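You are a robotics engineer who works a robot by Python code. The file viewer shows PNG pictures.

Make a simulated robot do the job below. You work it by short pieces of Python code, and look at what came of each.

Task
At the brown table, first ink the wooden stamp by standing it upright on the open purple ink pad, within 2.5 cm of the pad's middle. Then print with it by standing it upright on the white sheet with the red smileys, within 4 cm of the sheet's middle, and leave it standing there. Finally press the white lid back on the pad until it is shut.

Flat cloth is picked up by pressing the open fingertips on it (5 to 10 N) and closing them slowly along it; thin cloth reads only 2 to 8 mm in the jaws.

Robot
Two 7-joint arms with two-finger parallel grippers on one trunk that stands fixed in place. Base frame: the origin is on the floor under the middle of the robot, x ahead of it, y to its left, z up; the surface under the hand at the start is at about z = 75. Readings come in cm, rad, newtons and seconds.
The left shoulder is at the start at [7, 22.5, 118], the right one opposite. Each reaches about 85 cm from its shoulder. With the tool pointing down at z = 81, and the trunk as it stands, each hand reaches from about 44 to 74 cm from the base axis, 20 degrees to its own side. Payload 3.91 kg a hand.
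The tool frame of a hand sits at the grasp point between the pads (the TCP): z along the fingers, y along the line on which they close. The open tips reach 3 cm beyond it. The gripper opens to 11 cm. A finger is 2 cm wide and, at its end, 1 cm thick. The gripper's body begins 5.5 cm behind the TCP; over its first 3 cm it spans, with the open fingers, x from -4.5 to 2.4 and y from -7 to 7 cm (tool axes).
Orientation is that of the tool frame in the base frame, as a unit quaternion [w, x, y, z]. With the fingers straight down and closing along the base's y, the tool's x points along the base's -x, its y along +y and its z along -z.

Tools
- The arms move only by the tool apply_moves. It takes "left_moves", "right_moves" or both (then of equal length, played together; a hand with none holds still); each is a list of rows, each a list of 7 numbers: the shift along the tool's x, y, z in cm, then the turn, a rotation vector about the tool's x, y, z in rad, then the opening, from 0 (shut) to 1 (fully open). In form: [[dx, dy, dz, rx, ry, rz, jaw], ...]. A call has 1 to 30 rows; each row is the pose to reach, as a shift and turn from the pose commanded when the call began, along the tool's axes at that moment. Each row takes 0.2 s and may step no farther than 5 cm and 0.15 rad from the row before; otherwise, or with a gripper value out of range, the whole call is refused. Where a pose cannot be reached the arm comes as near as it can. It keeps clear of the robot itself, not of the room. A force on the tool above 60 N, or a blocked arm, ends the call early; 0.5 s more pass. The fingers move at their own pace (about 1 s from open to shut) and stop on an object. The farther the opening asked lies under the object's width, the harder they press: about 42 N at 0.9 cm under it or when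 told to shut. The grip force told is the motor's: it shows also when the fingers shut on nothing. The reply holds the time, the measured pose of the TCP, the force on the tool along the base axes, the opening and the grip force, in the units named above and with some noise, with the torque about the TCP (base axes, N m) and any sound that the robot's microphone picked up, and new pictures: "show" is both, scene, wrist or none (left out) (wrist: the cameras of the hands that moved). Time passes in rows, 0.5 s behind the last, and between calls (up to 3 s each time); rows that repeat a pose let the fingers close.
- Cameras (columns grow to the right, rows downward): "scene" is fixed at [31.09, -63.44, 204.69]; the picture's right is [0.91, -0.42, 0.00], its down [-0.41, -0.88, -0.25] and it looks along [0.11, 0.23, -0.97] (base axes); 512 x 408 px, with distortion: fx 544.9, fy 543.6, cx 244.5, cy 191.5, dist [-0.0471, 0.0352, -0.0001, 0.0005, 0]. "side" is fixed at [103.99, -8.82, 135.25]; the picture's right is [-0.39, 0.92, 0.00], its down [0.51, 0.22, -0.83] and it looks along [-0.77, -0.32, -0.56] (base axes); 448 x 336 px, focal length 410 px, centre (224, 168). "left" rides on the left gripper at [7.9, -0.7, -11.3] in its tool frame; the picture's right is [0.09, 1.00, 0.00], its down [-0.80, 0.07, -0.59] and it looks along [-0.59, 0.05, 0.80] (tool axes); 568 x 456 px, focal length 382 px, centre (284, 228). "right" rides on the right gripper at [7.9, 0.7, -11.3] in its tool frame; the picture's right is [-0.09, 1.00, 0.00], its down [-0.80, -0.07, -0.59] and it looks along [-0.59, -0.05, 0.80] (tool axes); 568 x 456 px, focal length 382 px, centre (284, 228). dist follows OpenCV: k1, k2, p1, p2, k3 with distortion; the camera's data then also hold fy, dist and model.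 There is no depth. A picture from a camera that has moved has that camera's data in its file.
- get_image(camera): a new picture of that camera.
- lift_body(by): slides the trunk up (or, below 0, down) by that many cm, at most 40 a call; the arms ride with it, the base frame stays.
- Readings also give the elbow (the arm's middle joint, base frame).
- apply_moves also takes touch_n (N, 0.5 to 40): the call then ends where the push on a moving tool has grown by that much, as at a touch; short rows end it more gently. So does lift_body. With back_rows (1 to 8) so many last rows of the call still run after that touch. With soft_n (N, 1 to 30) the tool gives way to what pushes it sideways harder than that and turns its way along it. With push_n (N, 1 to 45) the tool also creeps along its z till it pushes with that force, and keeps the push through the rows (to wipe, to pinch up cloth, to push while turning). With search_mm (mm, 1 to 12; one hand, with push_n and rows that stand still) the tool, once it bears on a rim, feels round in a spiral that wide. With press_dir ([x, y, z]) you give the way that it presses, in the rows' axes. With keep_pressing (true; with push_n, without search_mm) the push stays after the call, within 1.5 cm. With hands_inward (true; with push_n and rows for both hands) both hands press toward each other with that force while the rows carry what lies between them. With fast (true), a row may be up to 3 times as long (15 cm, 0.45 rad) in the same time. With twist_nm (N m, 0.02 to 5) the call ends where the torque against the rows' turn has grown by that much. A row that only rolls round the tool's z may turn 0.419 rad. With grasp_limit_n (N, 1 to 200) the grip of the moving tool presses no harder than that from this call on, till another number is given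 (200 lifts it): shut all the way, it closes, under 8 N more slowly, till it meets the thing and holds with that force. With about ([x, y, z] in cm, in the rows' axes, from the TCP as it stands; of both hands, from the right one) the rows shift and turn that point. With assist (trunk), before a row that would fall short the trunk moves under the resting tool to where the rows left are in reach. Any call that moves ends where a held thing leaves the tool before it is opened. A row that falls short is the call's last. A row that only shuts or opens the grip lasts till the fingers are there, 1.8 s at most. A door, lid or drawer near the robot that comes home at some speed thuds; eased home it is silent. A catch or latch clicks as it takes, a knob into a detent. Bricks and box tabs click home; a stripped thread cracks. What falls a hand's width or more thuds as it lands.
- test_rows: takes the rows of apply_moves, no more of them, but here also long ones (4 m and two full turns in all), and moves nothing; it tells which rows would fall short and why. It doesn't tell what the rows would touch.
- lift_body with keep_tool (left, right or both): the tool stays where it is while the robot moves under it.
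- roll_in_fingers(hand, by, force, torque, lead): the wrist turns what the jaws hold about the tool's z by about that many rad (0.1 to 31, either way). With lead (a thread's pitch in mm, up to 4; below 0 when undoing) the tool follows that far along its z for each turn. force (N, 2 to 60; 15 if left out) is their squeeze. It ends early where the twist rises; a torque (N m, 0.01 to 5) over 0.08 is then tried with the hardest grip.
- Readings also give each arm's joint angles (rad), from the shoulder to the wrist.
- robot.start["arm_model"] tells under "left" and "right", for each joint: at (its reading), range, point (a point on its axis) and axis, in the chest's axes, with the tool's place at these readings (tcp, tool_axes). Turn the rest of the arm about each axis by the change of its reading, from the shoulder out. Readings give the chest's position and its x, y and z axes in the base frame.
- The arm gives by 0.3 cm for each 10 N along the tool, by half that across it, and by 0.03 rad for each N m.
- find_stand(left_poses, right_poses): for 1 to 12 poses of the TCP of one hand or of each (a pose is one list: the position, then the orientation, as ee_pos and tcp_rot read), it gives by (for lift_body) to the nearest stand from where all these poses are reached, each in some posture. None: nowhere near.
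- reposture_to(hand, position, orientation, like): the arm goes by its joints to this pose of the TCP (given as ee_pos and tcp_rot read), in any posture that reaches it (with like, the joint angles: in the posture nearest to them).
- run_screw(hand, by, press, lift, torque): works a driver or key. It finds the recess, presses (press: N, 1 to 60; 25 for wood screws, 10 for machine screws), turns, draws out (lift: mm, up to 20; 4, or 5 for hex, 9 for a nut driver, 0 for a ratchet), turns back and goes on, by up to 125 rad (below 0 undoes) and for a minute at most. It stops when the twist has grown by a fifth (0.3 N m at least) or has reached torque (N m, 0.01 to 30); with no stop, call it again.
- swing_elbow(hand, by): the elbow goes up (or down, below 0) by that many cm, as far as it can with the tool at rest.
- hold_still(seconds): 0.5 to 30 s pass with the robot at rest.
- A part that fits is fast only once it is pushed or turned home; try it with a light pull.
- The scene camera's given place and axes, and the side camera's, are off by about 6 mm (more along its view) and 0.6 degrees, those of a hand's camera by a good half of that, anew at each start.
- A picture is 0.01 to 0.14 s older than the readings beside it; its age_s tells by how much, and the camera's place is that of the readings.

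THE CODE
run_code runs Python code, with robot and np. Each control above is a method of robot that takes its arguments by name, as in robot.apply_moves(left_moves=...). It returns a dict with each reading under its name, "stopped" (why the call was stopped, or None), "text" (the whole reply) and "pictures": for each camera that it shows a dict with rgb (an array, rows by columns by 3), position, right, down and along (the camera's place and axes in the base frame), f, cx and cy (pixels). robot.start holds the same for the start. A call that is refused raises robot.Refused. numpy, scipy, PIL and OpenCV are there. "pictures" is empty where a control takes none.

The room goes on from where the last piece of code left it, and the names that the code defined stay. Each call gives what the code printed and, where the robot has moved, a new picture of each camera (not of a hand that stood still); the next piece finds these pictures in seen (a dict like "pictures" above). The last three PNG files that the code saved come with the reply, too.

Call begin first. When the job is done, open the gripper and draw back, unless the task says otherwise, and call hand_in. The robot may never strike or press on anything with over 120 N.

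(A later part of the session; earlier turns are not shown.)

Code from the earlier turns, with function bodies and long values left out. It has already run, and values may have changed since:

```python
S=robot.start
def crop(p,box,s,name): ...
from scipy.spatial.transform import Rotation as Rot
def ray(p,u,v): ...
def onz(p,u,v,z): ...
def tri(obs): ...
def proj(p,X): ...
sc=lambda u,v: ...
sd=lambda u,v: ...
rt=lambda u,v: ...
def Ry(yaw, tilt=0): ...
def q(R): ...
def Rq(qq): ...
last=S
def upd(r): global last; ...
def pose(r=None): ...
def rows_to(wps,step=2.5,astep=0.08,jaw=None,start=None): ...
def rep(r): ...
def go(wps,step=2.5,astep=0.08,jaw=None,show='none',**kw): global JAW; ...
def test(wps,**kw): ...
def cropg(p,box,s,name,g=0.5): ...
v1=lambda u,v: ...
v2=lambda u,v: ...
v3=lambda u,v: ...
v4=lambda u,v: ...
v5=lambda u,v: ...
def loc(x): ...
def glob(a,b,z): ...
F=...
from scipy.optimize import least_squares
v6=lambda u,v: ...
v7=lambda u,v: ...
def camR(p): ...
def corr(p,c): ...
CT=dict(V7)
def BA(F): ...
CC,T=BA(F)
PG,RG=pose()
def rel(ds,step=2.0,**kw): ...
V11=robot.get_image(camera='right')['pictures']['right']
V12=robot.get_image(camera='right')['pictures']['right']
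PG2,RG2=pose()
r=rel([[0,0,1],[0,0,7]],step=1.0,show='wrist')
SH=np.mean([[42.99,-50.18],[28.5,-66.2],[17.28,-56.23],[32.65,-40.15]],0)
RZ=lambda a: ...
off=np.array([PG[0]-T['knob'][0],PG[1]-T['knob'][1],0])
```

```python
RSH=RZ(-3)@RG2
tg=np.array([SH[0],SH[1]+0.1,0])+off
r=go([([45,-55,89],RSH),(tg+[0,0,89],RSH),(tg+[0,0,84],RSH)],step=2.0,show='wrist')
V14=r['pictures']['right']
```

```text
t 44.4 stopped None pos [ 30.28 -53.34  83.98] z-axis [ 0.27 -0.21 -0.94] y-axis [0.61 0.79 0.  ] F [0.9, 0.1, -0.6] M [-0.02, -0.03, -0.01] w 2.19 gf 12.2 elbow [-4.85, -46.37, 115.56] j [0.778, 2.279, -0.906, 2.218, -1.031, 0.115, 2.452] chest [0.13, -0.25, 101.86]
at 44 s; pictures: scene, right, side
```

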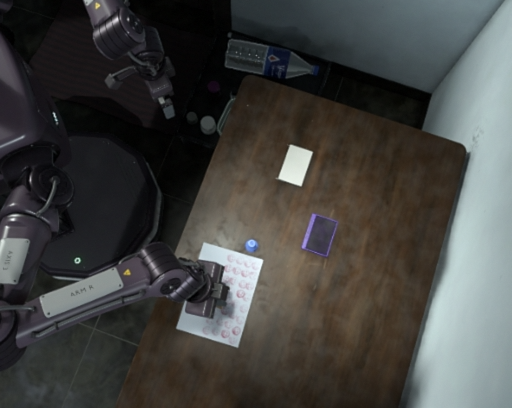

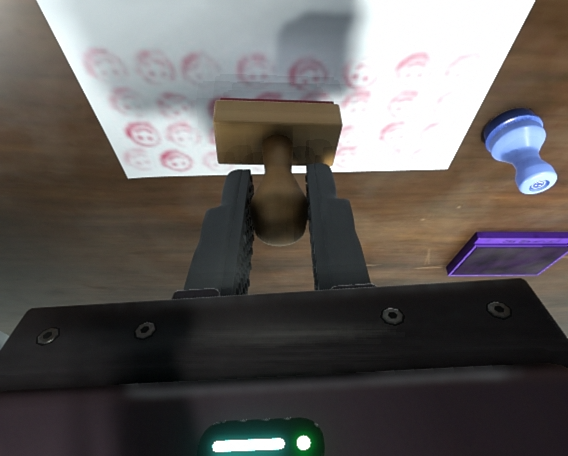

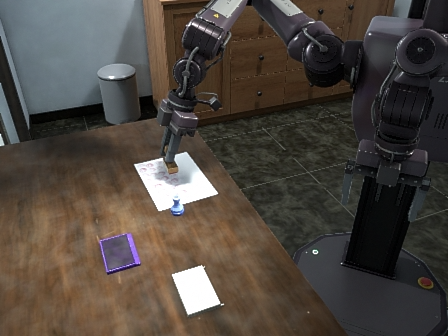

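```python
c=corr(V14,CC);A=onz(c,128,178,74.85);B=onz(c,448,169,74.85);print(A,B,np.linalg.norm(A-B))
u=(B-A)/np.linalg.norm(B-A);print('mid',(A+B)/2+7.4*np.array([-u[1],u[0],0]))
r=rel([[0,0,-2]],step=0.7,touch_n=3)
r=rel([[0,0,-1.5]],step=0.1,touch_n=3)
r=upd(robot.hold_still(seconds=0.5));rep(r)
```

```text
[ 29.1  -65.59  74.85] [ 43.14 -49.7   74.85] 21.201222988275358
mid [ 30.58 -52.75  74.85]
t 45.5 stopped None pos [ 30.33 -53.21  82.07] z-axis [ 0.27 -0.21 -0.94] y-axis [0.61 0.79 0.  ] F [0.3, -0.2, 0.6] M [0.02, 0.0, 0.01] w 2.19 gf 12.2 elbow [-4.35, -46.74, 115.43] j [0.77, 2.253, -0.96, 2.224, -0.991, 0.061, 2.452] chest [0.13, -0.24, 101.85]
t 48.3 stopped stopped in row 11 (right hand): the force on the tool changed by as much as was asked; the commanded pose now lies on the row's line, as far along as the tool got pos [ 30.25 -53.2   81.19] z-axis [ 0.27 -0.21 -0.94] y-axis [0.61 0.79 0.  ] F [-0.4, -0.3, 0.7] M [-0.01, -0.03, -0.01] w 2.19 gf 12.4 elbow [-4.31, -46.94, 115.32] j [0.766, 2.243, -0.988, 2.222, -0.969, 0.04, 2.447] chest [0.12, -0.23, 101.85]
t 48.8 stopped None pos [ 30.29 -53.15  81.19] z-axis [ 0.27 -0.21 -0.94] y-axis [0.61 0.79 0.  ] F [-0.4, 0.5, 0.3] M [-0.01, 0.01, 0.0] w 2.19 gf 12.2 elbow [-4.0, -46.76, 115.06] j [0.766, 2.243, -0.986, 2.222, -0.97, 0.038, 2.449] chest [0.12, -0.24, 101.85]
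at 49 s; pictures: scene, right, side
```

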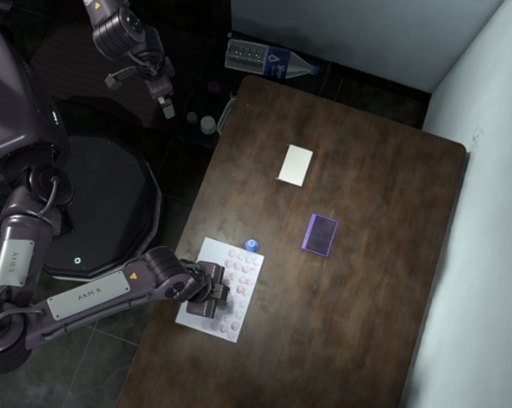

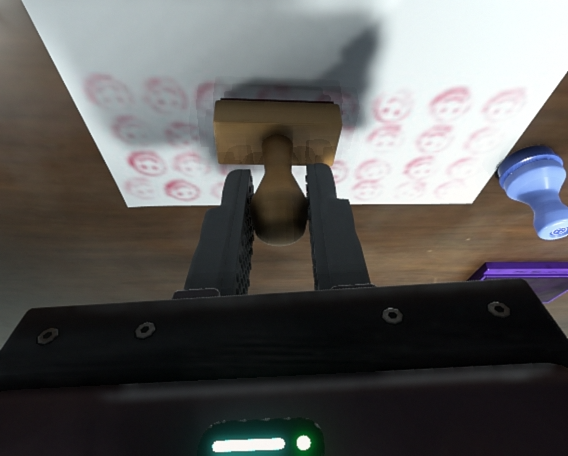

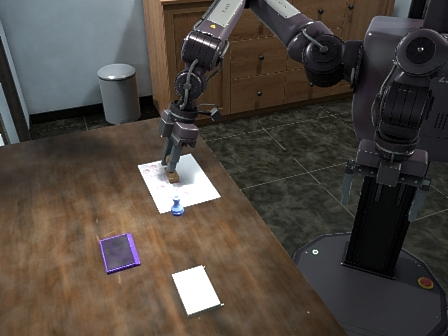

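```python
V15=seen['right'];c=corr(V15,CC);A=onz(c,128,207,74.85);B=onz(c,472,203,74.85);print(A,B,np.linalg.norm(A-B))
u=(B-A)/np.linalg.norm(B-A);print('mid',(A+B)/2+7.4*np.array([-u[1],u[0],0]),np.degrees(np.arctan2(u[1],u[0])))
cropg(V15,(144,10,424,250),4,'a.png',0.8)
crop(seen['side'],(120,130,240,230),8,'b.png')
crop(seen['scene'],(160,220,290,360),7,'c.png')
```

```text
[ 29.06 -64.39  74.85] [ 43.38 -49.11  74.85] 20.943446850024067
mid [ 30.82 -51.69  74.85] 46.86643617278044
at 49 s; pictures: a.png, b.png, c.png
```

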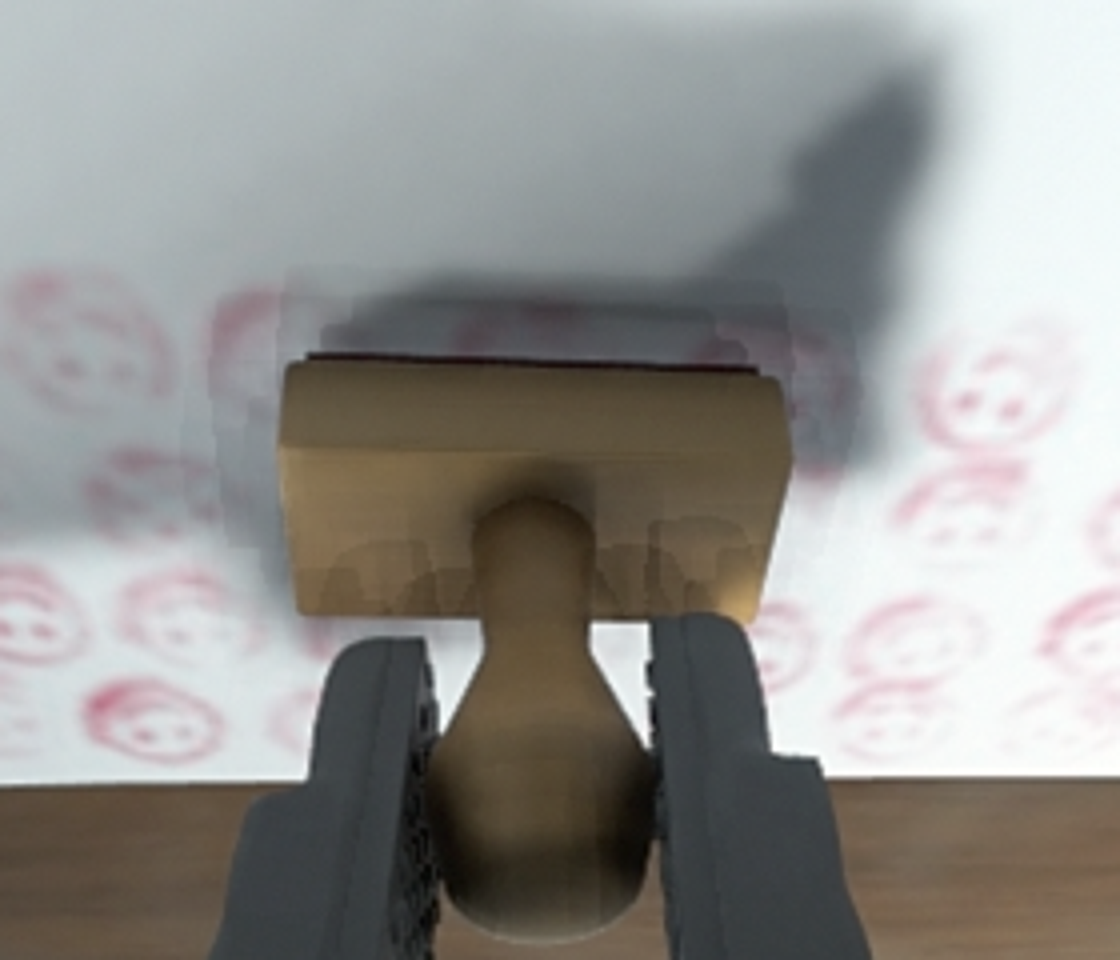

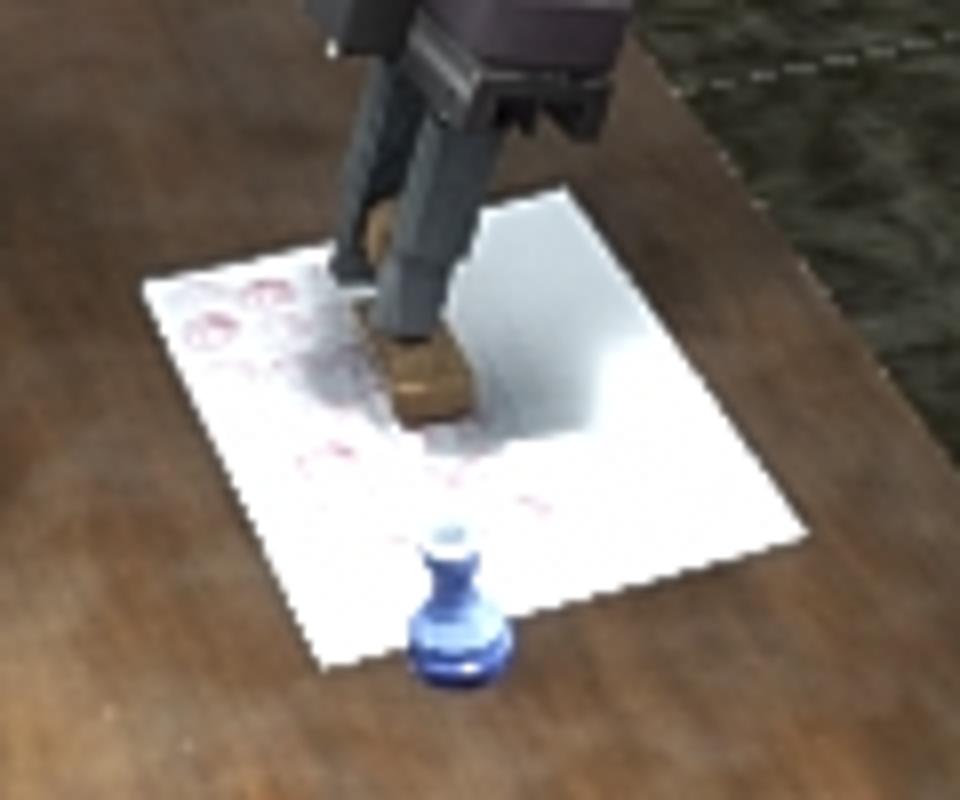

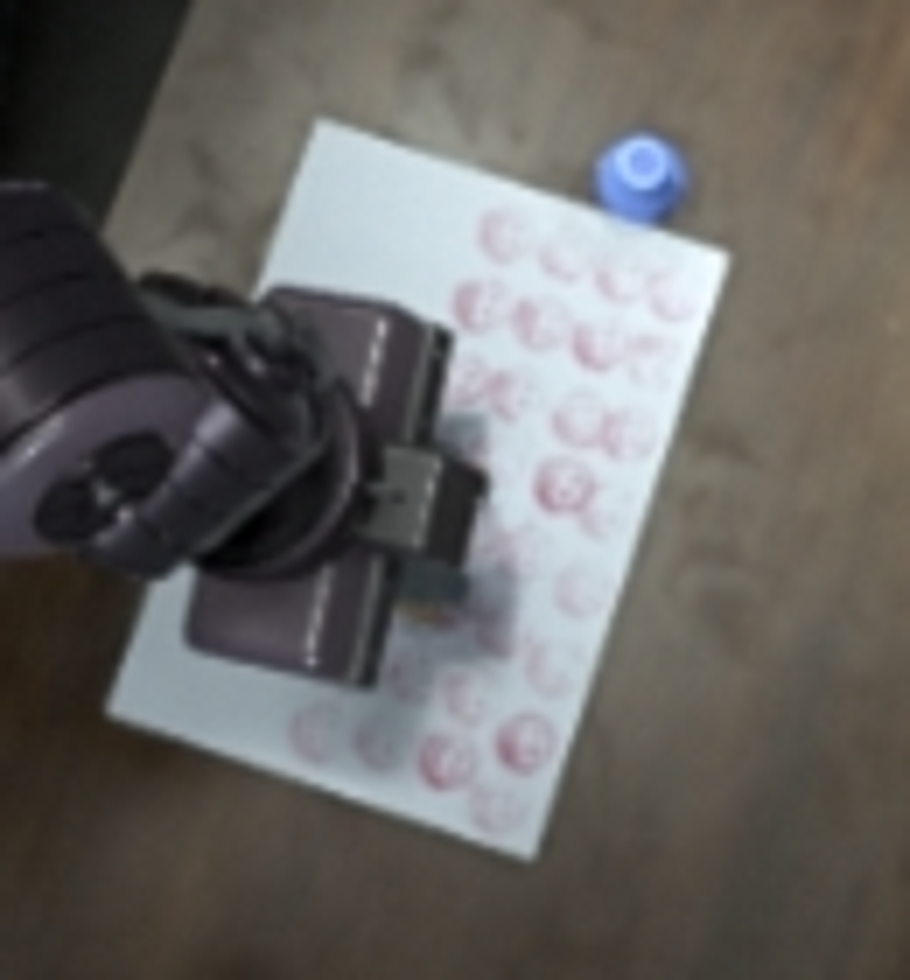

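```python
r=upd(robot.apply_moves(right_moves=[[0,0,0,0,0,0,0.4]]*3));rep(r);JAW=0.4
r=upd(robot.hold_still(seconds=2.0));rep(r)
V16=robot.get_image(camera='right')['pictures']['right'];cropg(V16,(144,10,424,250),4,'a.png',0.8)
```

```text
t 50.0 stopped None pos [ 30.12 -53.11  81.05] z-axis [ 0.27 -0.21 -0.94] y-axis [0.61 0.79 0.  ] F [-0.4, -0.5, 0.0] M [-0.04, -0.03, 0.02] w 4.39 gf 0.1 elbow [-4.36, -47.27, 115.19] j [0.766, 2.244, -0.988, 2.224, -0.969, 0.04, 2.447] chest [0.12, -0.24, 101.85]
t 52.0 stopped None pos [ 30.12 -53.12  81.05] z-axis [ 0.27 -0.21 -0.94] y-axis [0.61 0.79 0.  ] F [0.7, 0.5, 0.1] M [0.02, 0.01, -0.04] w 4.39 gf 0.1 elbow [-4.36, -47.27, 115.19] j [0.766, 2.244, -0.988, 2.224, -0.969, 0.04, 2.449] chest [0.12, -0.24, 101.85]
at 52 s; pictures: scene, right, side, a.png
```

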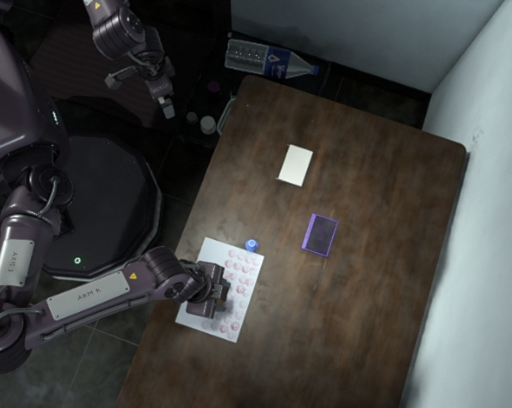

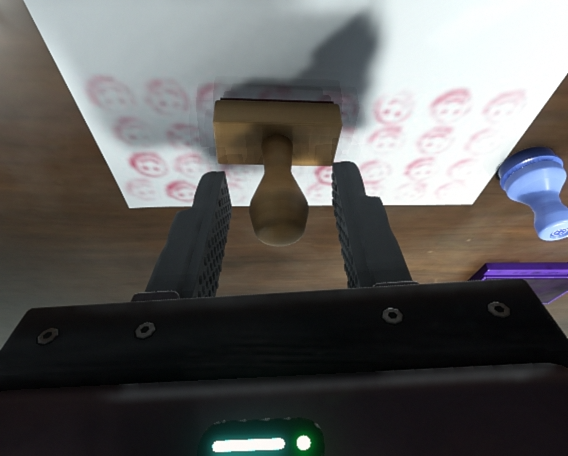

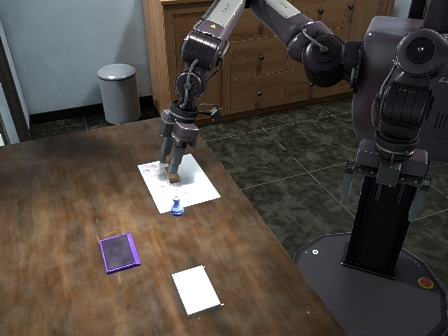

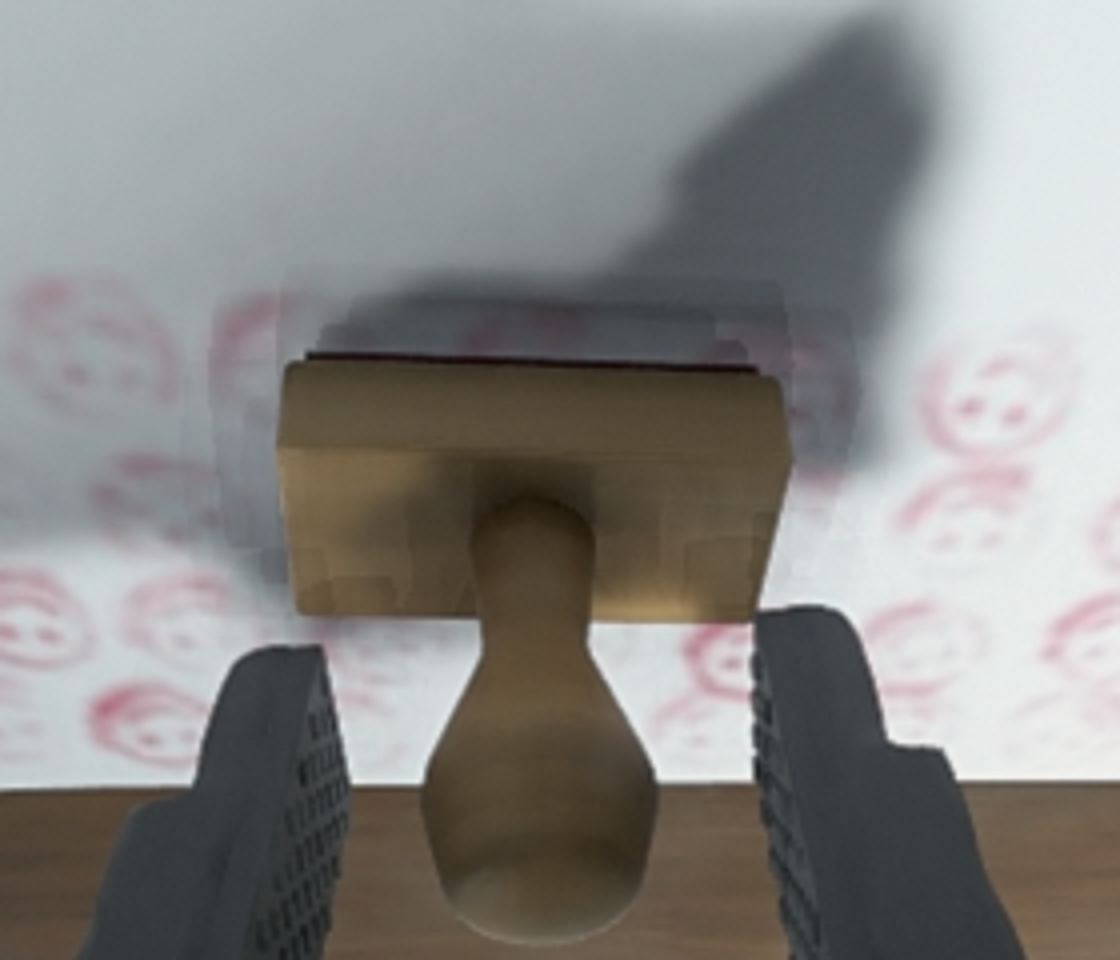

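```python
p,R=pose()
r=go([(p-R[:,2]*5,R),(p-R[:,2]*5+[0,0,6],R)],step=1.5,show='both')
crop(r['pictures']['side'],(120,130,240,230),8,'b.png')
LC=glob(19.88,65.45,0);PC=glob(5.41,76.85,0);print(LC,PC)
for tilt in (0,5,10):
    RR=Ry(-45,tilt)
    test([([48,-48,91],Ry(-45,10)),(PC+[0,0,85],RR),(PC+[0,0,78],RR),(PC+[0,0,83],RR),(LC+[0,0,83],RR),(LC+[0,0,77.8],RR)])
```

```text
t 54.1 stopped None pos [ 29.   -52.16  91.98] z-axis [ 0.27 -0.21 -0.94] y-axis [0.61 0.79 0.  ] F [-0.5, 0.3, -0.7] M [-0.02, 0.01, -0.01] w 4.39 gf 0.0 elbow [-7.4, -44.61, 116.38] j [0.859, 2.36, -0.693, 2.225, -1.241, 0.314, 2.447] chest [0.11, -0.23, 101.88]
Traceback (most recent call last):
  File "code23", line 4, in <module>
    crop(r['pictures']['side'],(120,130,240,230),8,'b.png')
         ~~~~~~~~~~~~~^^^^^^^^
KeyError: 'side'
at 54 s; pictures: scene, right, side
```

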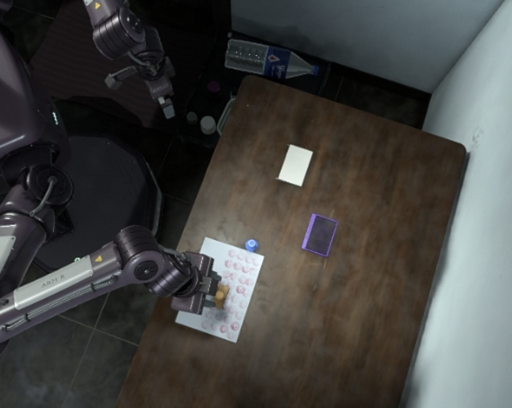

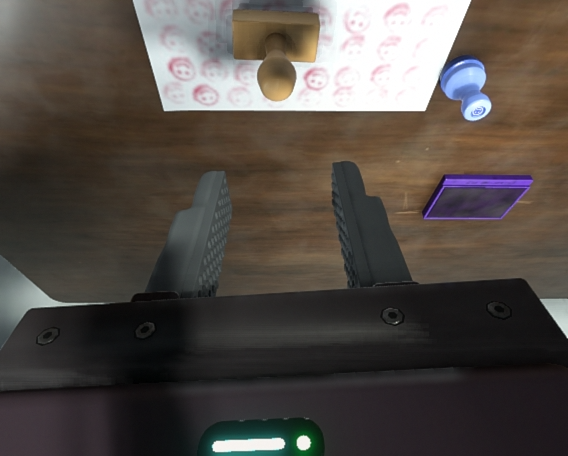

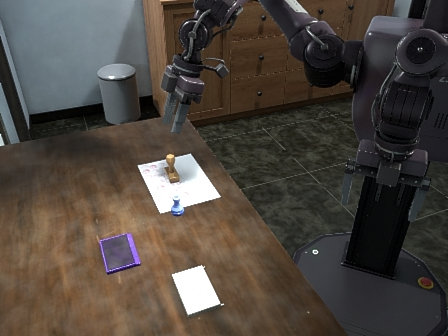

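```python
LC=glob(19.88,65.45,0);PC=glob(5.41,76.85,0);print(LC,PC)
for tilt in (0,5,10):
    RR=Ry(-45,tilt)
    test([([48,-48,91],Ry(-45,10)),(PC+[0,0,85],RR),(PC+[0,0,78],RR),(PC+[0,0,83],RR),(LC+[0,0,83],RR),(LC+[0,0,77.8],RR)])
# own model, to see the joint margins
AM=S['arm_model']['right']
def fk(qv):
    Rr=np.eye(3);t=np.zeros(3)
    for i in range(7):
        a=np.array(AM['axis'][i]);a=a/np.linalg.norm(a);pt=np.array(AM['point'][i])
        Ri=Rot.from_rotvec(a*(qv[i]-AM['at'][i])).as_matrix()
        t=Rr@(pt-Ri@pt)+t;Rr=Rr@Ri
    return Rr@np.array(AM['tcp'])+t,Rr@np.array(AM['tool_axes']).T
print(fk(last['right_joint angles'])[0]+last['chest position'],last['right_ee_pos'])
rg=np.array(AM['range'])
def ik(pos,R,cz,q0):
    ch=np.array([0.4,-0.25,cz])
    def f(x):
        p_,R_=fk(x);m=np.minimum(x-rg[:,0],rg[:,1]-x)
        return np.concatenate([(p_+ch-pos)*10,Rot.from_matrix(R_.T@R).as_rotvec()*300,np.maximum(0,0.4-m)**2])
    s=least_squares(f,q0,bounds=(rg[:,0],rg[:,1]));return s.x,np.abs(s.fun[:6]).max()
for cz in (98,102,106):
  for nm,C in (('pad',PC),('lid',LC)):
    print(cz,nm,*ik(C+[0,0,78],Ry(-45,0),cz,np.array([-0.714, 2.381, 0.44, 1.318, -1.189, 0.517, 2.719])))
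```

```text
[ 60.34 -32.22   0.  ] [ 58.17 -50.52   0.  ]
right hand would fall short: row 15, 16 (row 15: joint 1, 2 at its end (1 is at the shoulder); short by 0.9 cm and 0.0 rad; another posture of the arm reaches the last pose; with assist the robot looks for a place from which the rows are in reach)
every row is in reach
every row is in reach
[ 28.47 -51.96  92.27] [29.0, -52.16, 91.98]
98 pad [-1.05  2.54  0.3   0.89 -1.03  0.91  2.62] 0.0005968714872750525
98 lid [-1.15  2.57  0.92  1.1  -1.36  0.5   2.82] 2.5928526667226492
102 pad [-1.09  2.53  0.27  0.94 -0.88  0.88  2.74] 0.0006216116885582323
102 lid [-1.15  2.57  0.79  1.18 -1.18  0.52  2.93] 5.045965585547592
106 pad [-1.15  2.54  0.21  0.96 -0.7   0.86  2.88] 0.0012260712517786487
106 lid [-1.15  2.57  0.68  1.24 -1.02  0.53  3.  ] 10.236223078813751
at 54 s; pictures: scene, side
```

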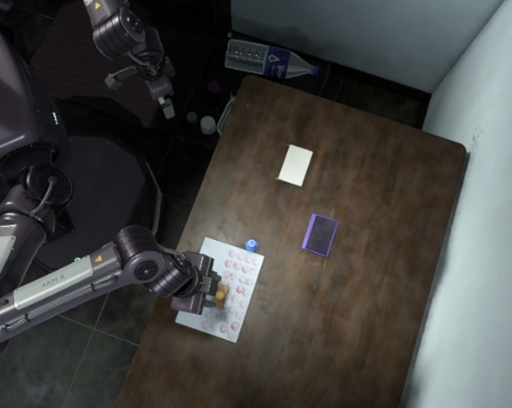

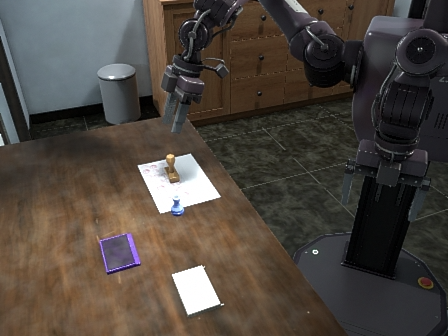

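```python
rng=np.random.default_rng(0)
def elbow(qv):
    Rr=np.eye(3);t=np.zeros(3)
    for i in range(3):
        a=np.array(AM['axis'][i]);a=a/np.linalg.norm(a);pt=np.array(AM['point'][i])
        Ri=Rot.from_rotvec(a*(qv[i]-AM['at'][i])).as_matrix()
        t=Rr@(pt-Ri@pt)+t;Rr=Rr@Ri
    return Rr@np.array(AM['point'][3])+t
for cz in (102,):
  sols=[]
  for k in range(25):
    x,e=ik(LC+[0,0,78],Ry(-45,0),cz,rng.uniform(rg[:,0],rg[:,1]))
    if e<0.05 and not any(np.abs(x-s).max()<0.3 for s in sols):
        sols.append(x);x2,e2=ik(PC+[0,0,78],Ry(-45,0),cz,x)
        mg=lambda x:np.minimum(x-rg[:,0],rg[:,1]-x).min()
        print(cz,x,round(mg(x),2),elbow(x)+[0,0,cz],'| pad',x2,round(e2,2),round(mg(x2),2),elbow(x2)+[0,0,cz])
```

```text
102 [ 1.96 -0.18  2.29  1.15  1.13  0.6  -1.75] 0.22 [ 34.69 -18.22 112.12] | pad [ 1.87  0.29  2.27  0.8   1.16  0.75 -1.93] 0.0 0.29 [ 34.   -32.3  109.39]
102 [ 1.92  0.57 -2.23  1.09 -1.28  0.48  2.85] 0.16 [ 31.63 -37.01 109.9 ] | pad [ 1.86  0.68 -2.39  0.7  -1.32  0.62  2.35] 0.0 0.14 [ 30.16 -40.12 107.6 ]
at 54 s; pictures: none, as the robot has not moved
```

```python
for cz in (94,97,100,102):
 for tilt in (4,8,12):
  out=[]
  for nm,C in (('pad',PC),('lid',LC)):
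    x,e=ik(C+[0,0,78],Ry(-45,tilt),cz,np.array([-0.714, 2.381, 0.44, 1.318, -1.189, 0.517, 2.719]))
    out+=[nm,x,round(e,2),round(mg(x),2)]
  print(cz,tilt,*out)
```

```text
94 4 pad [-0.98  2.49  0.45  0.9  -1.22  0.75  2.5 ] 0.0 0.07 lid [-1.1   2.57  0.98  1.11 -1.45  0.43  2.8 ] 0.0 0.0
94 8 pad [-0.94  2.42  0.52  1.01 -1.22  0.6   2.55] 0.0 0.14 lid [-1.03  2.56  0.89  1.22 -1.36  0.41  2.9 ] 0.0 0.0
94 12 pad [-0.9   2.37  0.55  1.11 -1.2   0.47  2.6 ] 0.0 0.2 lid [-1.03  2.53  0.93  1.28 -1.36  0.3   2.95] 0.0 0.04
97 4 pad [-1.01  2.47  0.44  0.95 -1.14  0.72  2.57] 0.0 0.1 lid [-1.11  2.57  0.9   1.16 -1.34  0.45  2.87] 0.0 0.0
97 8 pad [-0.97  2.41  0.5   1.05 -1.14  0.57  2.61] 0.0 0.16 lid [-1.08  2.54  0.9   1.24 -1.31  0.36  2.93] 0.0 0.02
97 12 pad [-0.93  2.36  0.53  1.14 -1.12  0.45  2.65] 0.0 0.21 lid [-1.09  2.51  0.93  1.3  -1.31  0.26  2.97] 0.0 0.03
100 4 pad [-1.03  2.47  0.38  1.   -1.01  0.72  2.67] 0.0 0.1 lid [-1.14  2.57  0.85  1.18 -1.25  0.44  2.92] 0.0 0.0
100 8 pad [-1.    2.41  0.44  1.09 -1.02  0.57  2.68] 0.0 0.15 lid [-1.13  2.53  0.89  1.25 -1.25  0.33  2.96] 0.0 0.02
100 12 pad [-0.96  2.36  0.47  1.17 -1.02  0.45  2.71] 0.0 0.19 lid [-1.14  2.51  0.92  1.31 -1.26  0.23  2.99] 0.0 0.01
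102 4 pad [-1.06  2.47  0.35  1.02 -0.93  0.72  2.72] 0.0 0.09 lid [-1.15  2.57  0.81  1.21 -1.18  0.44  2.96] 0.94 0.0
102 8 pad [-1.02  2.42  0.41  1.1  -0.95  0.57  2.73] 0.0 0.13 lid [-1.15  2.54  0.85  1.26 -1.19  0.33  2.99] 0.0 0.0
102 12 pad [-0.99  2.37  0.44  1.18 -0.96  0.44  2.75] 0.0 0.16 lid [-1.15  2.52  0.88  1.31 -1.2   0.23  3.  ] 2.57 0.0
at 54 s; pictures: none, as the robot has not moved
```

```python
RL=Ry(-45,6)
r=go([([48,-48,92],Ry(-45,10)),(PC+[0,0,88],RL)],jaw=1.0)
r=upd(robot.lift_body(by=-4,keep_tool='right'));rep(r)
def shot(n=3):
    ims=[];pos=[]
    for i in range(n):
        v=robot.get_image(camera='right')['pictures']['right'];ims.append(v['rgb'].astype(float));pos.append(v['position'])
    v=dict(v);v['rgb']=np.mean(ims,0).astype(np.uint8);v['position']=np.mean(pos,0);print('cam',v['position'],np.std(pos,0));return v
r=go([(PC+glob(0,-3,83),RL)],step=1.5);W1=shot()
r=go([(PC+glob(0,0,80),RL)],step=1.0);W2=shot()
cropg(W1,(164,70,404,250),5,'a.png',0.7);cropg(W2,(164,50,404,230),5,'b.png',0.7)
```

```text
t 57.2 stopped None pos [ 58.24 -50.66  87.74] z-axis [ 0.07 -0.08 -0.99] y-axis [ 0.71  0.7  -0.01] F [-0.8, -0.4, 0.2] M [0.0, -0.01, -0.05] w 11.02 gf 0.2 elbow [27.08, -39.55, 116.68] j [-0.86, 2.513, 0.328, 1.009, -1.141, 0.773, 2.599] chest [0.53, -0.22, 101.88]
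t 58.4 stopped None pos [ 58.29 -50.77  87.97] z-axis [ 0.07 -0.08 -0.99] y-axis [ 0.71  0.7  -0.01] F [-0.2, 1.1, -0.2] M [0.02, -0.02, 0.03] w 11.02 gf 0.1 elbow [27.21, -38.37, 113.53] j [-0.848, 2.553, 0.349, 0.909, -1.269, 0.82, 2.484] chest [0.4, -0.13, 98.17]
t 59.6 stopped None pos [ 55.96 -48.49  82.81] z-axis [ 0.07 -0.07 -0.99] y-axis [ 0.71  0.71 -0.  ] F [0.4, 1.1, -0.9] M [0.01, -0.03, 0.02] w 11.02 gf 0.0 elbow [24.77, -42.09, 112.98] j [-0.792, 2.396, 0.449, 1.199, -1.213, 0.599, 2.637] chest [0.38, -0.13, 98.18]
cam [ 50.11 -41.65  93.24] [0. 0. 0.]
t 61.0 stopped None pos [ 58.3  -50.28  80.02] z-axis [ 0.07 -0.07 -0.99] y-axis [ 0.71  0.71 -0.  ] F [0.7, -0.2, 0.3] M [0.02, 0.0, -0.04] w 11.02 gf 0.0 elbow [27.12, -41.39, 110.86] j [-0.934, 2.443, 0.44, 1.038, -1.14, 0.656, 2.604] chest [0.42, -0.13, 98.18]
cam [ 52.26 -43.55  90.41] [0. 0. 0.]
at 61 s; pictures: scene, right, left, side, a.png, b.png
```

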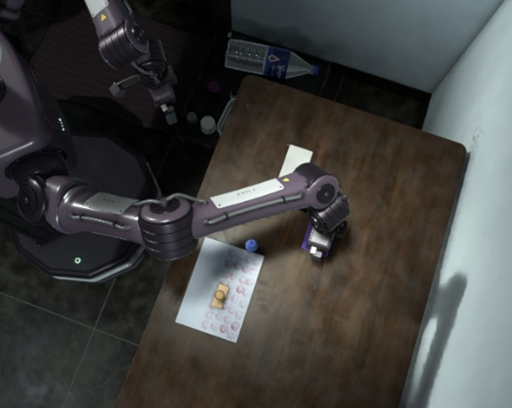

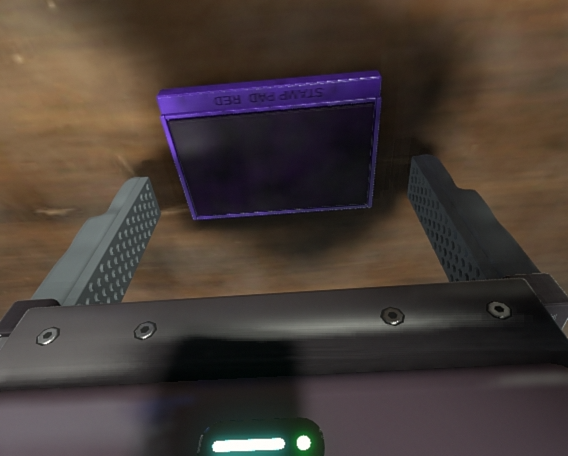

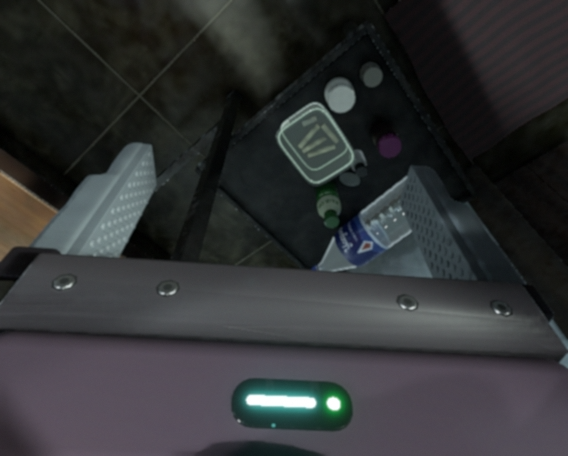

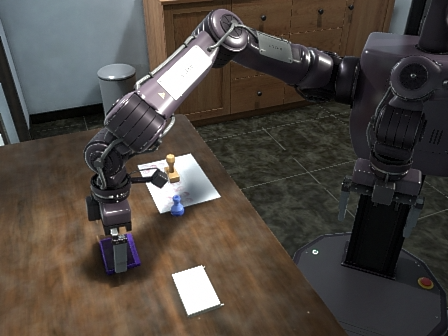

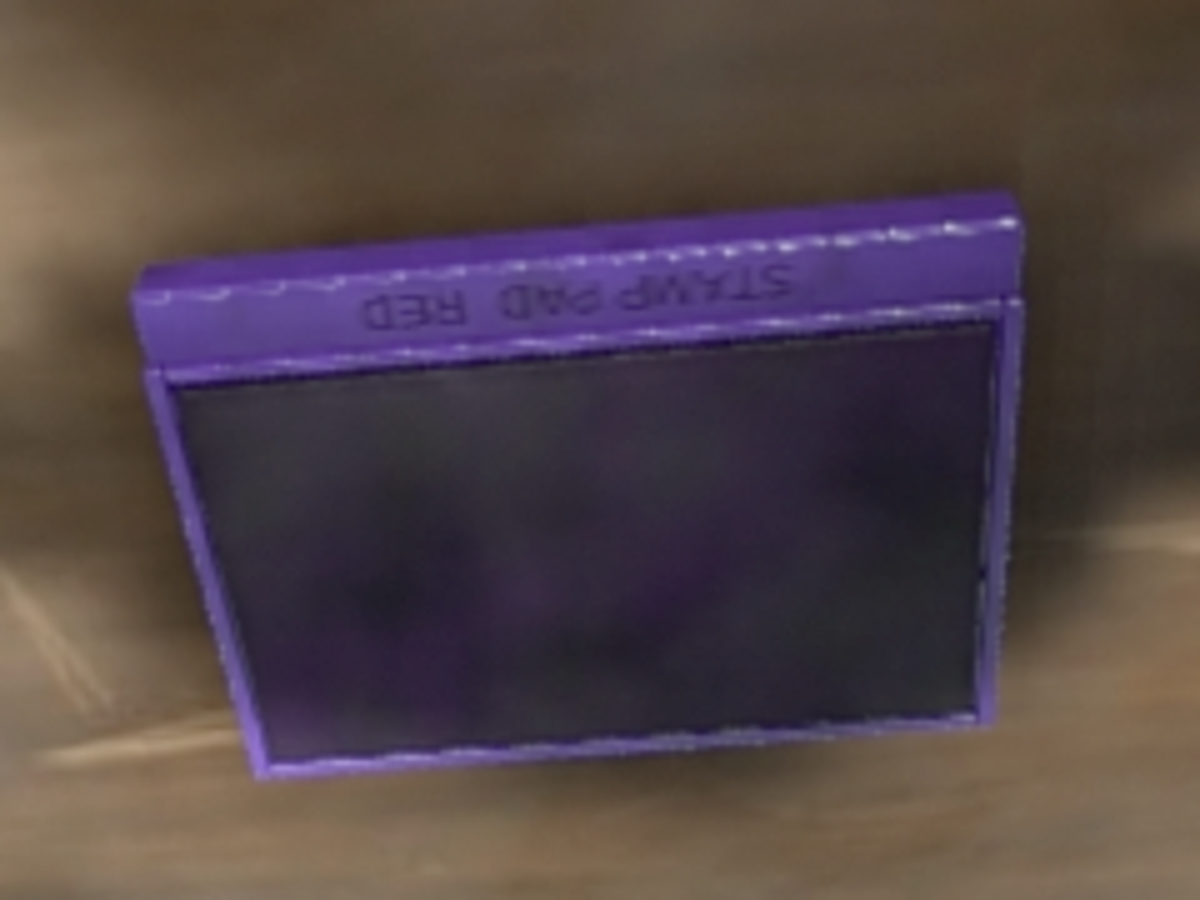

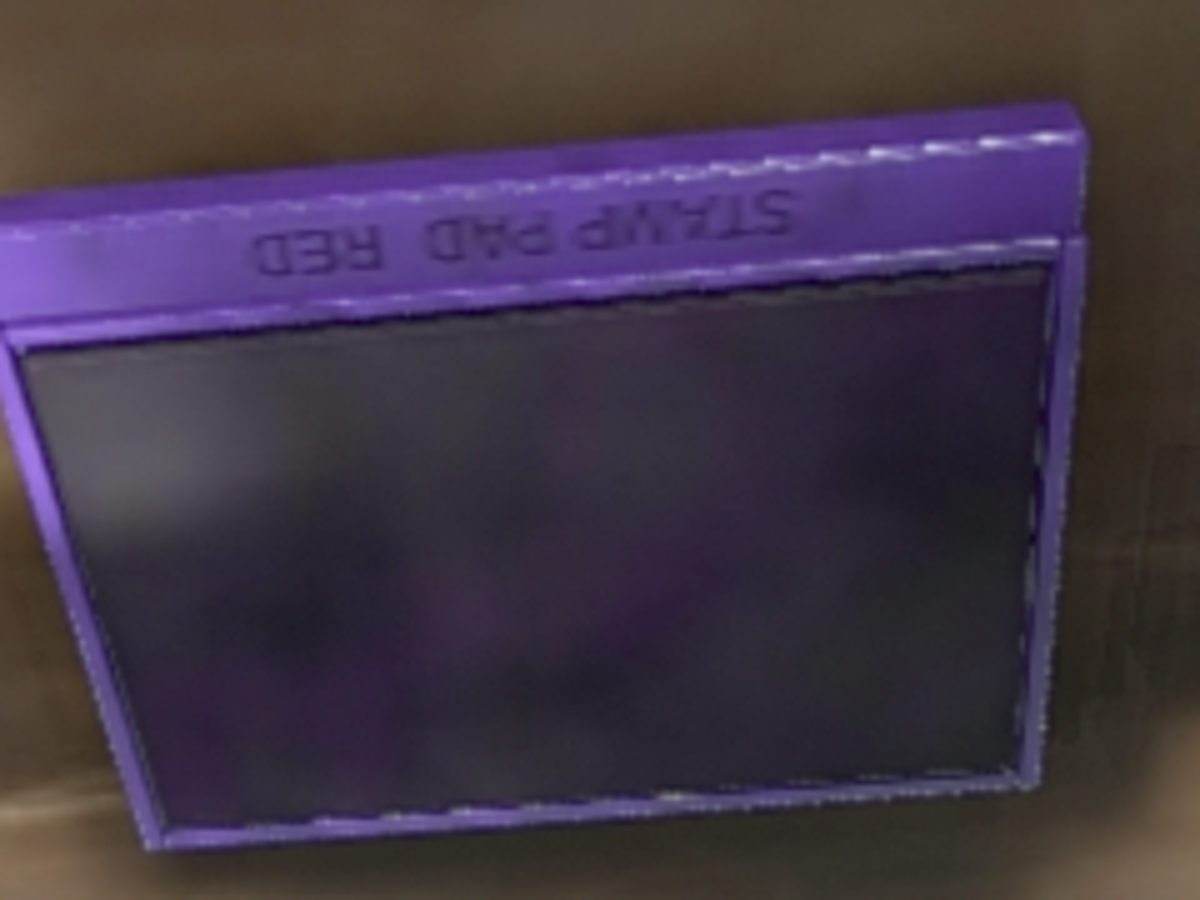

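```python
r=go([(PC+[0,0,83],RL),(LC+glob(0,-3,83),RL)],step=2.0);W3=shot(1)
r=go([(LC+glob(0,0,80),RL)],step=1.0);W4=shot(1)
cropg(W3,(164,70,404,250),5,'a.png',0.7);cropg(W4,(144,60,414,240),4,'b.png',0.7);cropg(W2,(144,60,414,240),4,'c.png',0.7)
```

```text
t 64.4 stopped None pos [ 58.09 -30.24  82.92] z-axis [ 0.08 -0.07 -0.99] y-axis [0.71 0.71 0.  ] F [-0.3, 0.3, -0.6] M [-0.01, 0.01, 0.01] w 11.02 gf 0.0 elbow [28.24, -37.85, 112.69] j [-0.908, 2.552, 0.817, 1.379, -1.318, 0.48, 3.016] chest [0.43, -0.18, 97.78]
cam [ 52.12 -23.34  93.44] [0. 0. 0.]
t 65.9 stopped None pos [ 60.28 -32.27  80.12] z-axis [ 0.07 -0.07 -0.99] y-axis [0.71 0.71 0.  ] F [-0.5, 0.2, -0.2] M [-0.01, -0.01, 0.06] w 11.02 gf 0.0 elbow [29.91, -38.13, 109.54] j [-1.045, 2.548, 0.887, 1.227, -1.339, 0.422, 2.908] chest [0.45, -0.2, 97.83]
cam [ 54.41 -25.49  90.53] [0. 0. 0.]
at 66 s; pictures: scene, right, side, a.png, b.png, c.png
```

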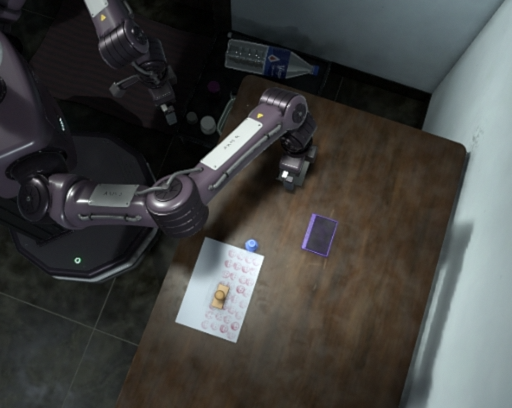

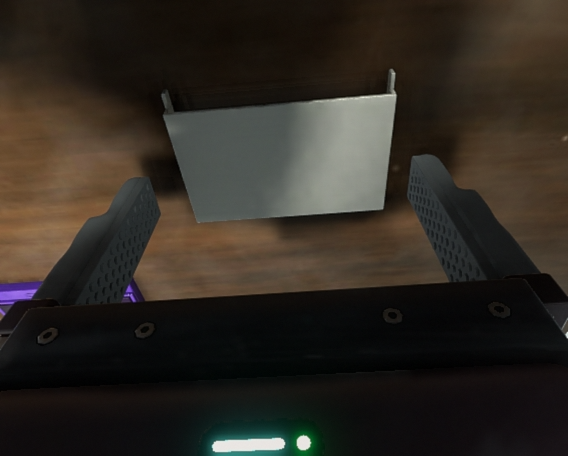

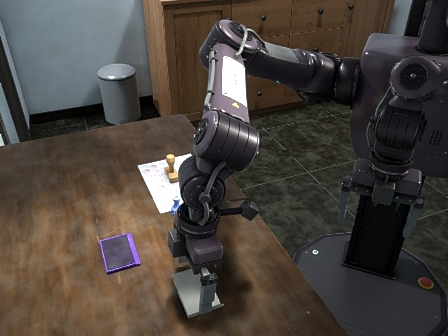

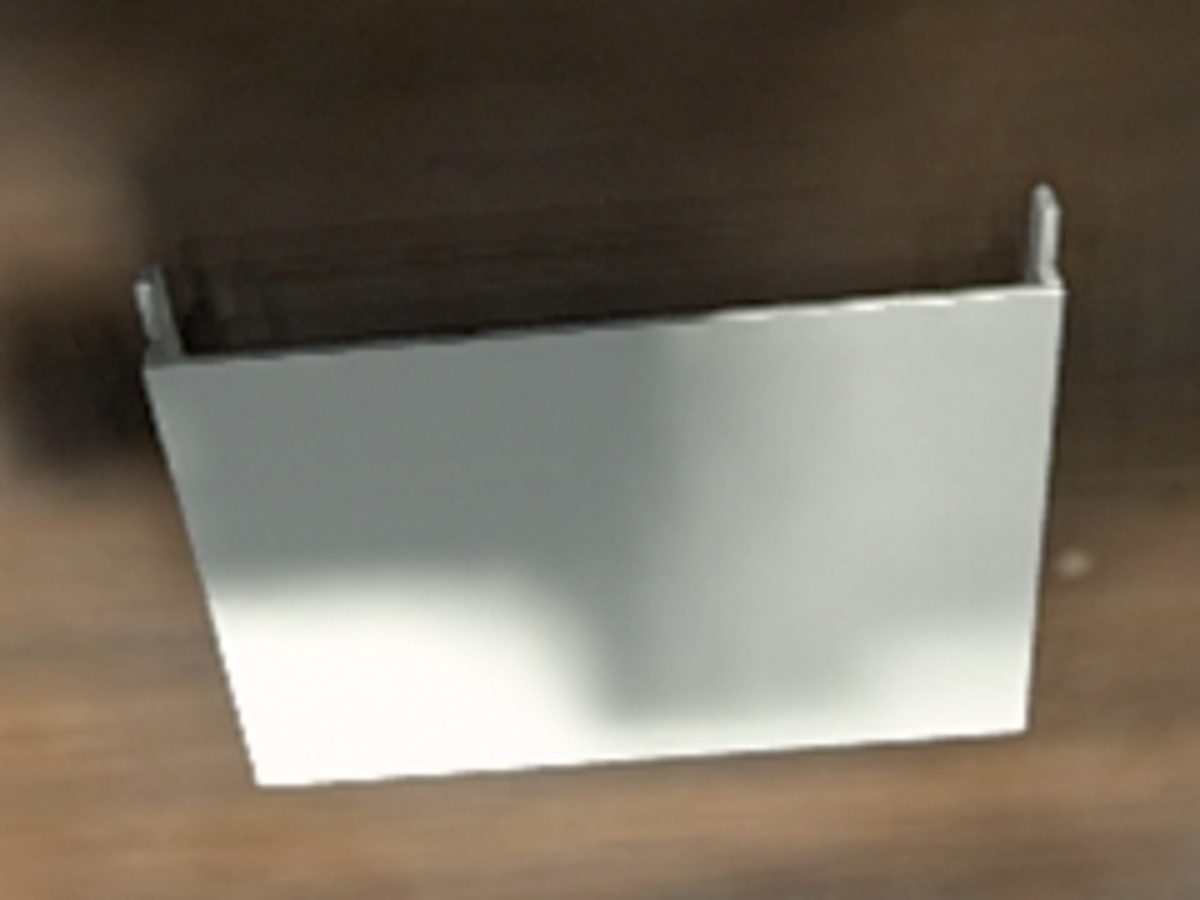

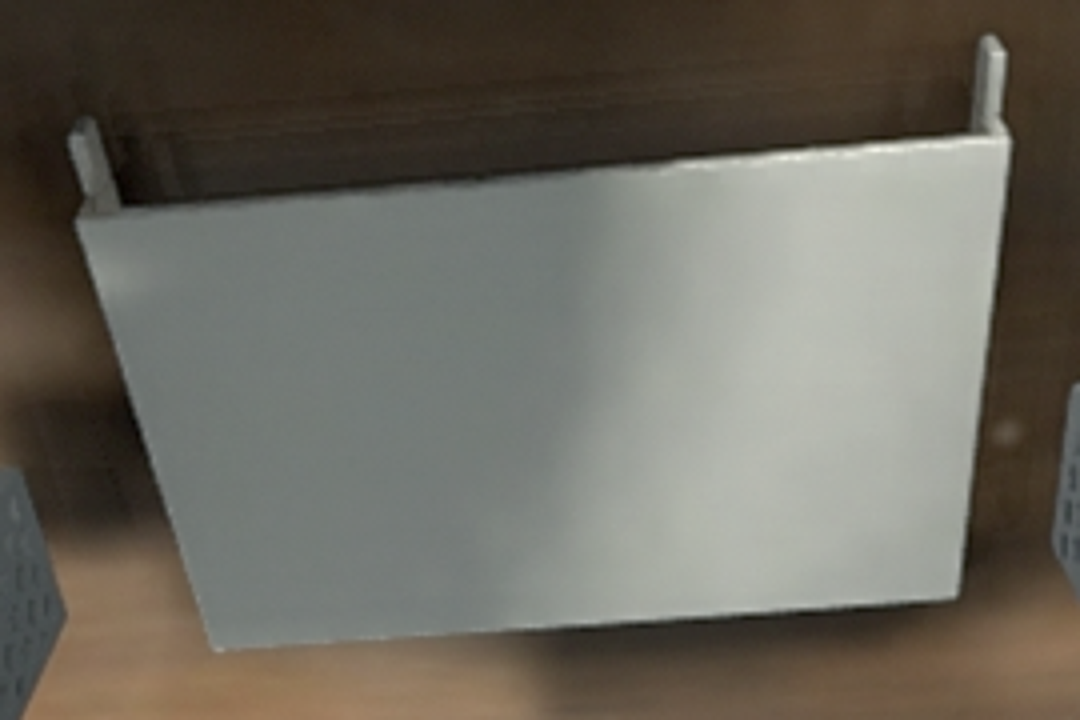

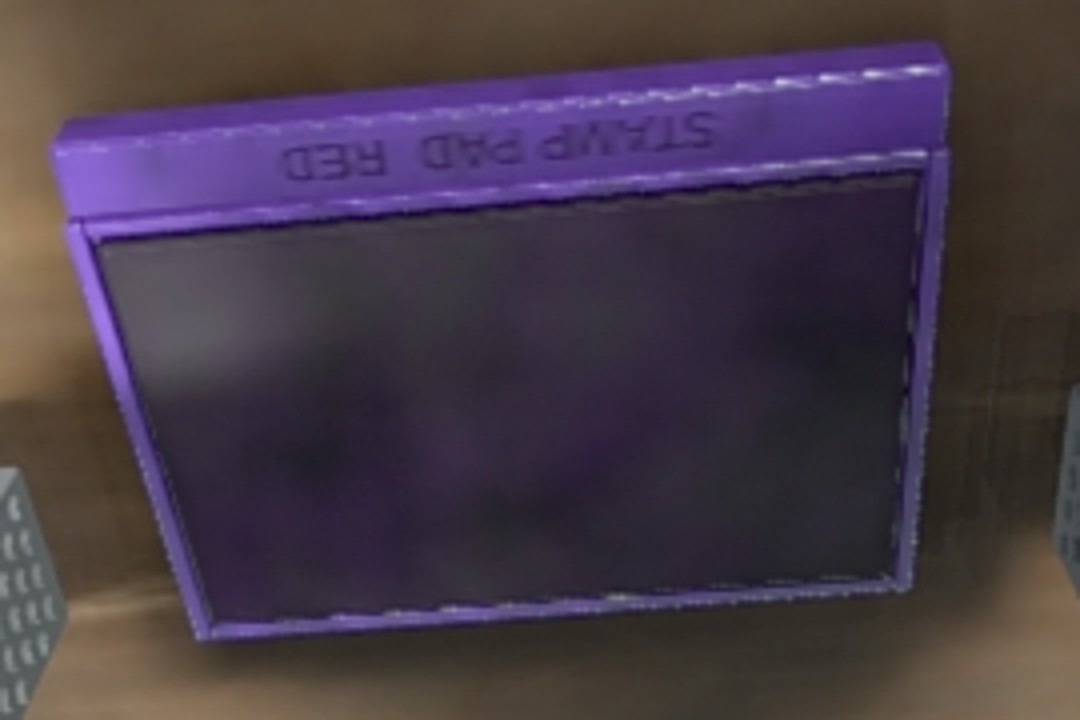

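```python
w1=lambda u,v:(W1,164+u/5-.5,70+v/5-.5)
w3=lambda u,v:(W3,164+u/5-.5,70+v/5-.5)
w2=lambda u,v:(W2,144+u/4-.5,60+v/4-.5)
w4=lambda u,v:(W4,144+u/4-.5,60+v/4-.5)
v12=lambda u,v:(V12,144+u/4-.5,10+v/4-.5)
F.pop('dot',None)
F['pad_fl']+=[w1(254,780),w2(196,641),v12(162,590)]
F['pad_fr']+=[w1(996,725),w2(911,591)]
F['rim_nl']=[w1(144,372),w2(65,226),v12(97,180)]
F['rim_nr']=[w1(1025,299),w2(949,149),v12(978,248)]
F['strip_nl']+=[w1(131,298),w2(51,152),v12(90,98)]
F['strip_nr']+=[w1(1023,222),w2(951,68),v12(994,168)]
F['padbot_nl']=[w1(145,267),w2(66,120),v12(102,62)]
F['padbot_nr']=[w1(1010,190),w2(936,41),v12(982,132)]
F['lid_nl']+=[w3(143,370),w4(76,221)]
F['lid_nr']+=[w3(1065,291),w4(1011,140)]
F['lid_fl']+=[w3(256,786),w4(213,651)]
F['lid_fr']+=[w3(1027,730),w4(960,597)]
F['ear_l']=[w3(152,265),w4(88,116),v4(127,180),v5(282,162)]
F['ear_r']=[w3(1043,184),w4(988,34),v4(1032,90),v5(1068,196)]
F['dot2']=[w3(1073,564),w4(1006,434),v4(1071,528)]
CC,T=BA(F)
for n in T: print(n,loc(T[n]))
```

```text
cost 27.66979390638963 n 309 max 2.2231857147863696 rot deg [ 0.27  0.07 -0.14] t [ 0.07 -0.34 -0.45] finger [0.93 2.97 0.05]
st_top_nl [ 6.82 82.14 76.4 ]
st_top_nr [12.3  82.1  76.19]
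st_top_fl [ 6.91 84.61 76.47]
st_top_fr [12.33 84.36 76.51]
st_bot_nl [ 6.83 82.03 75.21]
st_bot_nr [12.21 81.89 75.13]
knobtop [ 9.57 83.37 80.97]
pad_fl [ 0.83 79.65 75.73]
pad_fr [ 9.9  79.6  75.73]
ink_nl [ 1.09 74.2  75.71]
ink_nr [ 9.63 74.2  75.65]
ink_fl [ 1.08 79.31 75.8 ]
ink_fr [ 9.63 79.33 75.75]
strip_nl [ 0.83 73.3  75.42]
strip_nr [ 9.89 73.28 75.36]
lid_nl [15.14 62.51 75.86]
lid_nr [24.64 62.55 75.74]
lid_fl [15.12 68.44 75.8 ]
lid_fr [24.65 68.47 75.76]
knob [ 9.58 83.27 79.99]
rim_nl [ 0.83 73.99 75.68]
rim_nr [ 9.85 73.92 75.77]
padbot_nl [ 0.9  73.2  74.92]
padbot_nr [ 9.83 73.19 74.85]
ear_l [15.26 61.81 74.98]
ear_r [24.54 61.87 74.79]
dot2 [25.21 66.6  74.96]
at 66 s; pictures: none, as the robot has not moved
```

```python
def tcp_from(v):
    Rt=camR(v)@camR(CT).T; return v['position']-Rt@CT['position'],Rt
p,R=tcp_from(W4);print(loc(p),loc(R[:,1]),loc(R[:,2]),loc(pose()[0]))
da=19.89-loc(p)[0];db=65.5-0.25-loc(p)[1];print(da,db)
r=rel([glob(da,db,0),glob(da,db,-1.2)],step=0.5,touch_n=3)
W5=shot(1);p,R=tcp_from(W5);print(loc(p),loc(R[:,1]),loc(R[:,2]))
r=rel([[0,0,-1.2]],step=0.08,touch_n=2)
W6=shot(1);p,R=tcp_from(W6);print(loc(p),loc(R[:,1]),loc(R[:,2]))
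cropg(W6,(114,80,454,280),3,'a.png',0.7)
```

```text
[19.69 65.3  80.17] [ 1. -0.  0.] [ 0.    0.1  -0.99] [19.81 65.44 80.12]
0.20451001934639734 -0.0546133366349153
t 67.2 stopped None pos [ 60.4  -32.    78.87] z-axis [ 0.07 -0.07 -0.99] y-axis [0.71 0.71 0.  ] F [0.1, 1.1, -0.3] M [0.04, -0.01, -0.01] w 11.02 gf 0.1 elbow [30.34, -38.16, 108.66] j [-1.082, 2.545, 0.913, 1.22, -1.335, 0.394, 2.909] chest [0.44, -0.19, 97.79]
cam [ 54.59 -25.17  89.34] [0. 0. 0.]
[20.06 65.21 78.98] [ 1. -0.  0.] [ 0.    0.11 -0.99]
t 70.4 stopped stopped in row 13 (right hand): the force on the tool changed by as much as was asked; the commanded pose now lies on the row's line, as far along as the tool got pos [ 60.44 -32.19  78.14] z-axis [ 0.07 -0.07 -0.99] y-axis [ 0.71  0.71 -0.  ] F [-0.5, -0.3, 0.3] M [-0.03, 0.01, -0.01] w 11.02 gf 0.1 elbow [30.35, -38.28, 108.49] j [-1.096, 2.543, 0.909, 1.222, -1.319, 0.387, 2.916] chest [0.43, -0.19, 97.79]
cam [ 54.59 -25.33  88.55] [0. 0. 0.]
[19.95 65.32 78.18] [ 1. -0.  0.] [ 0.    0.1  -0.99]
at 70 s; pictures: scene, right, side, a.png
```

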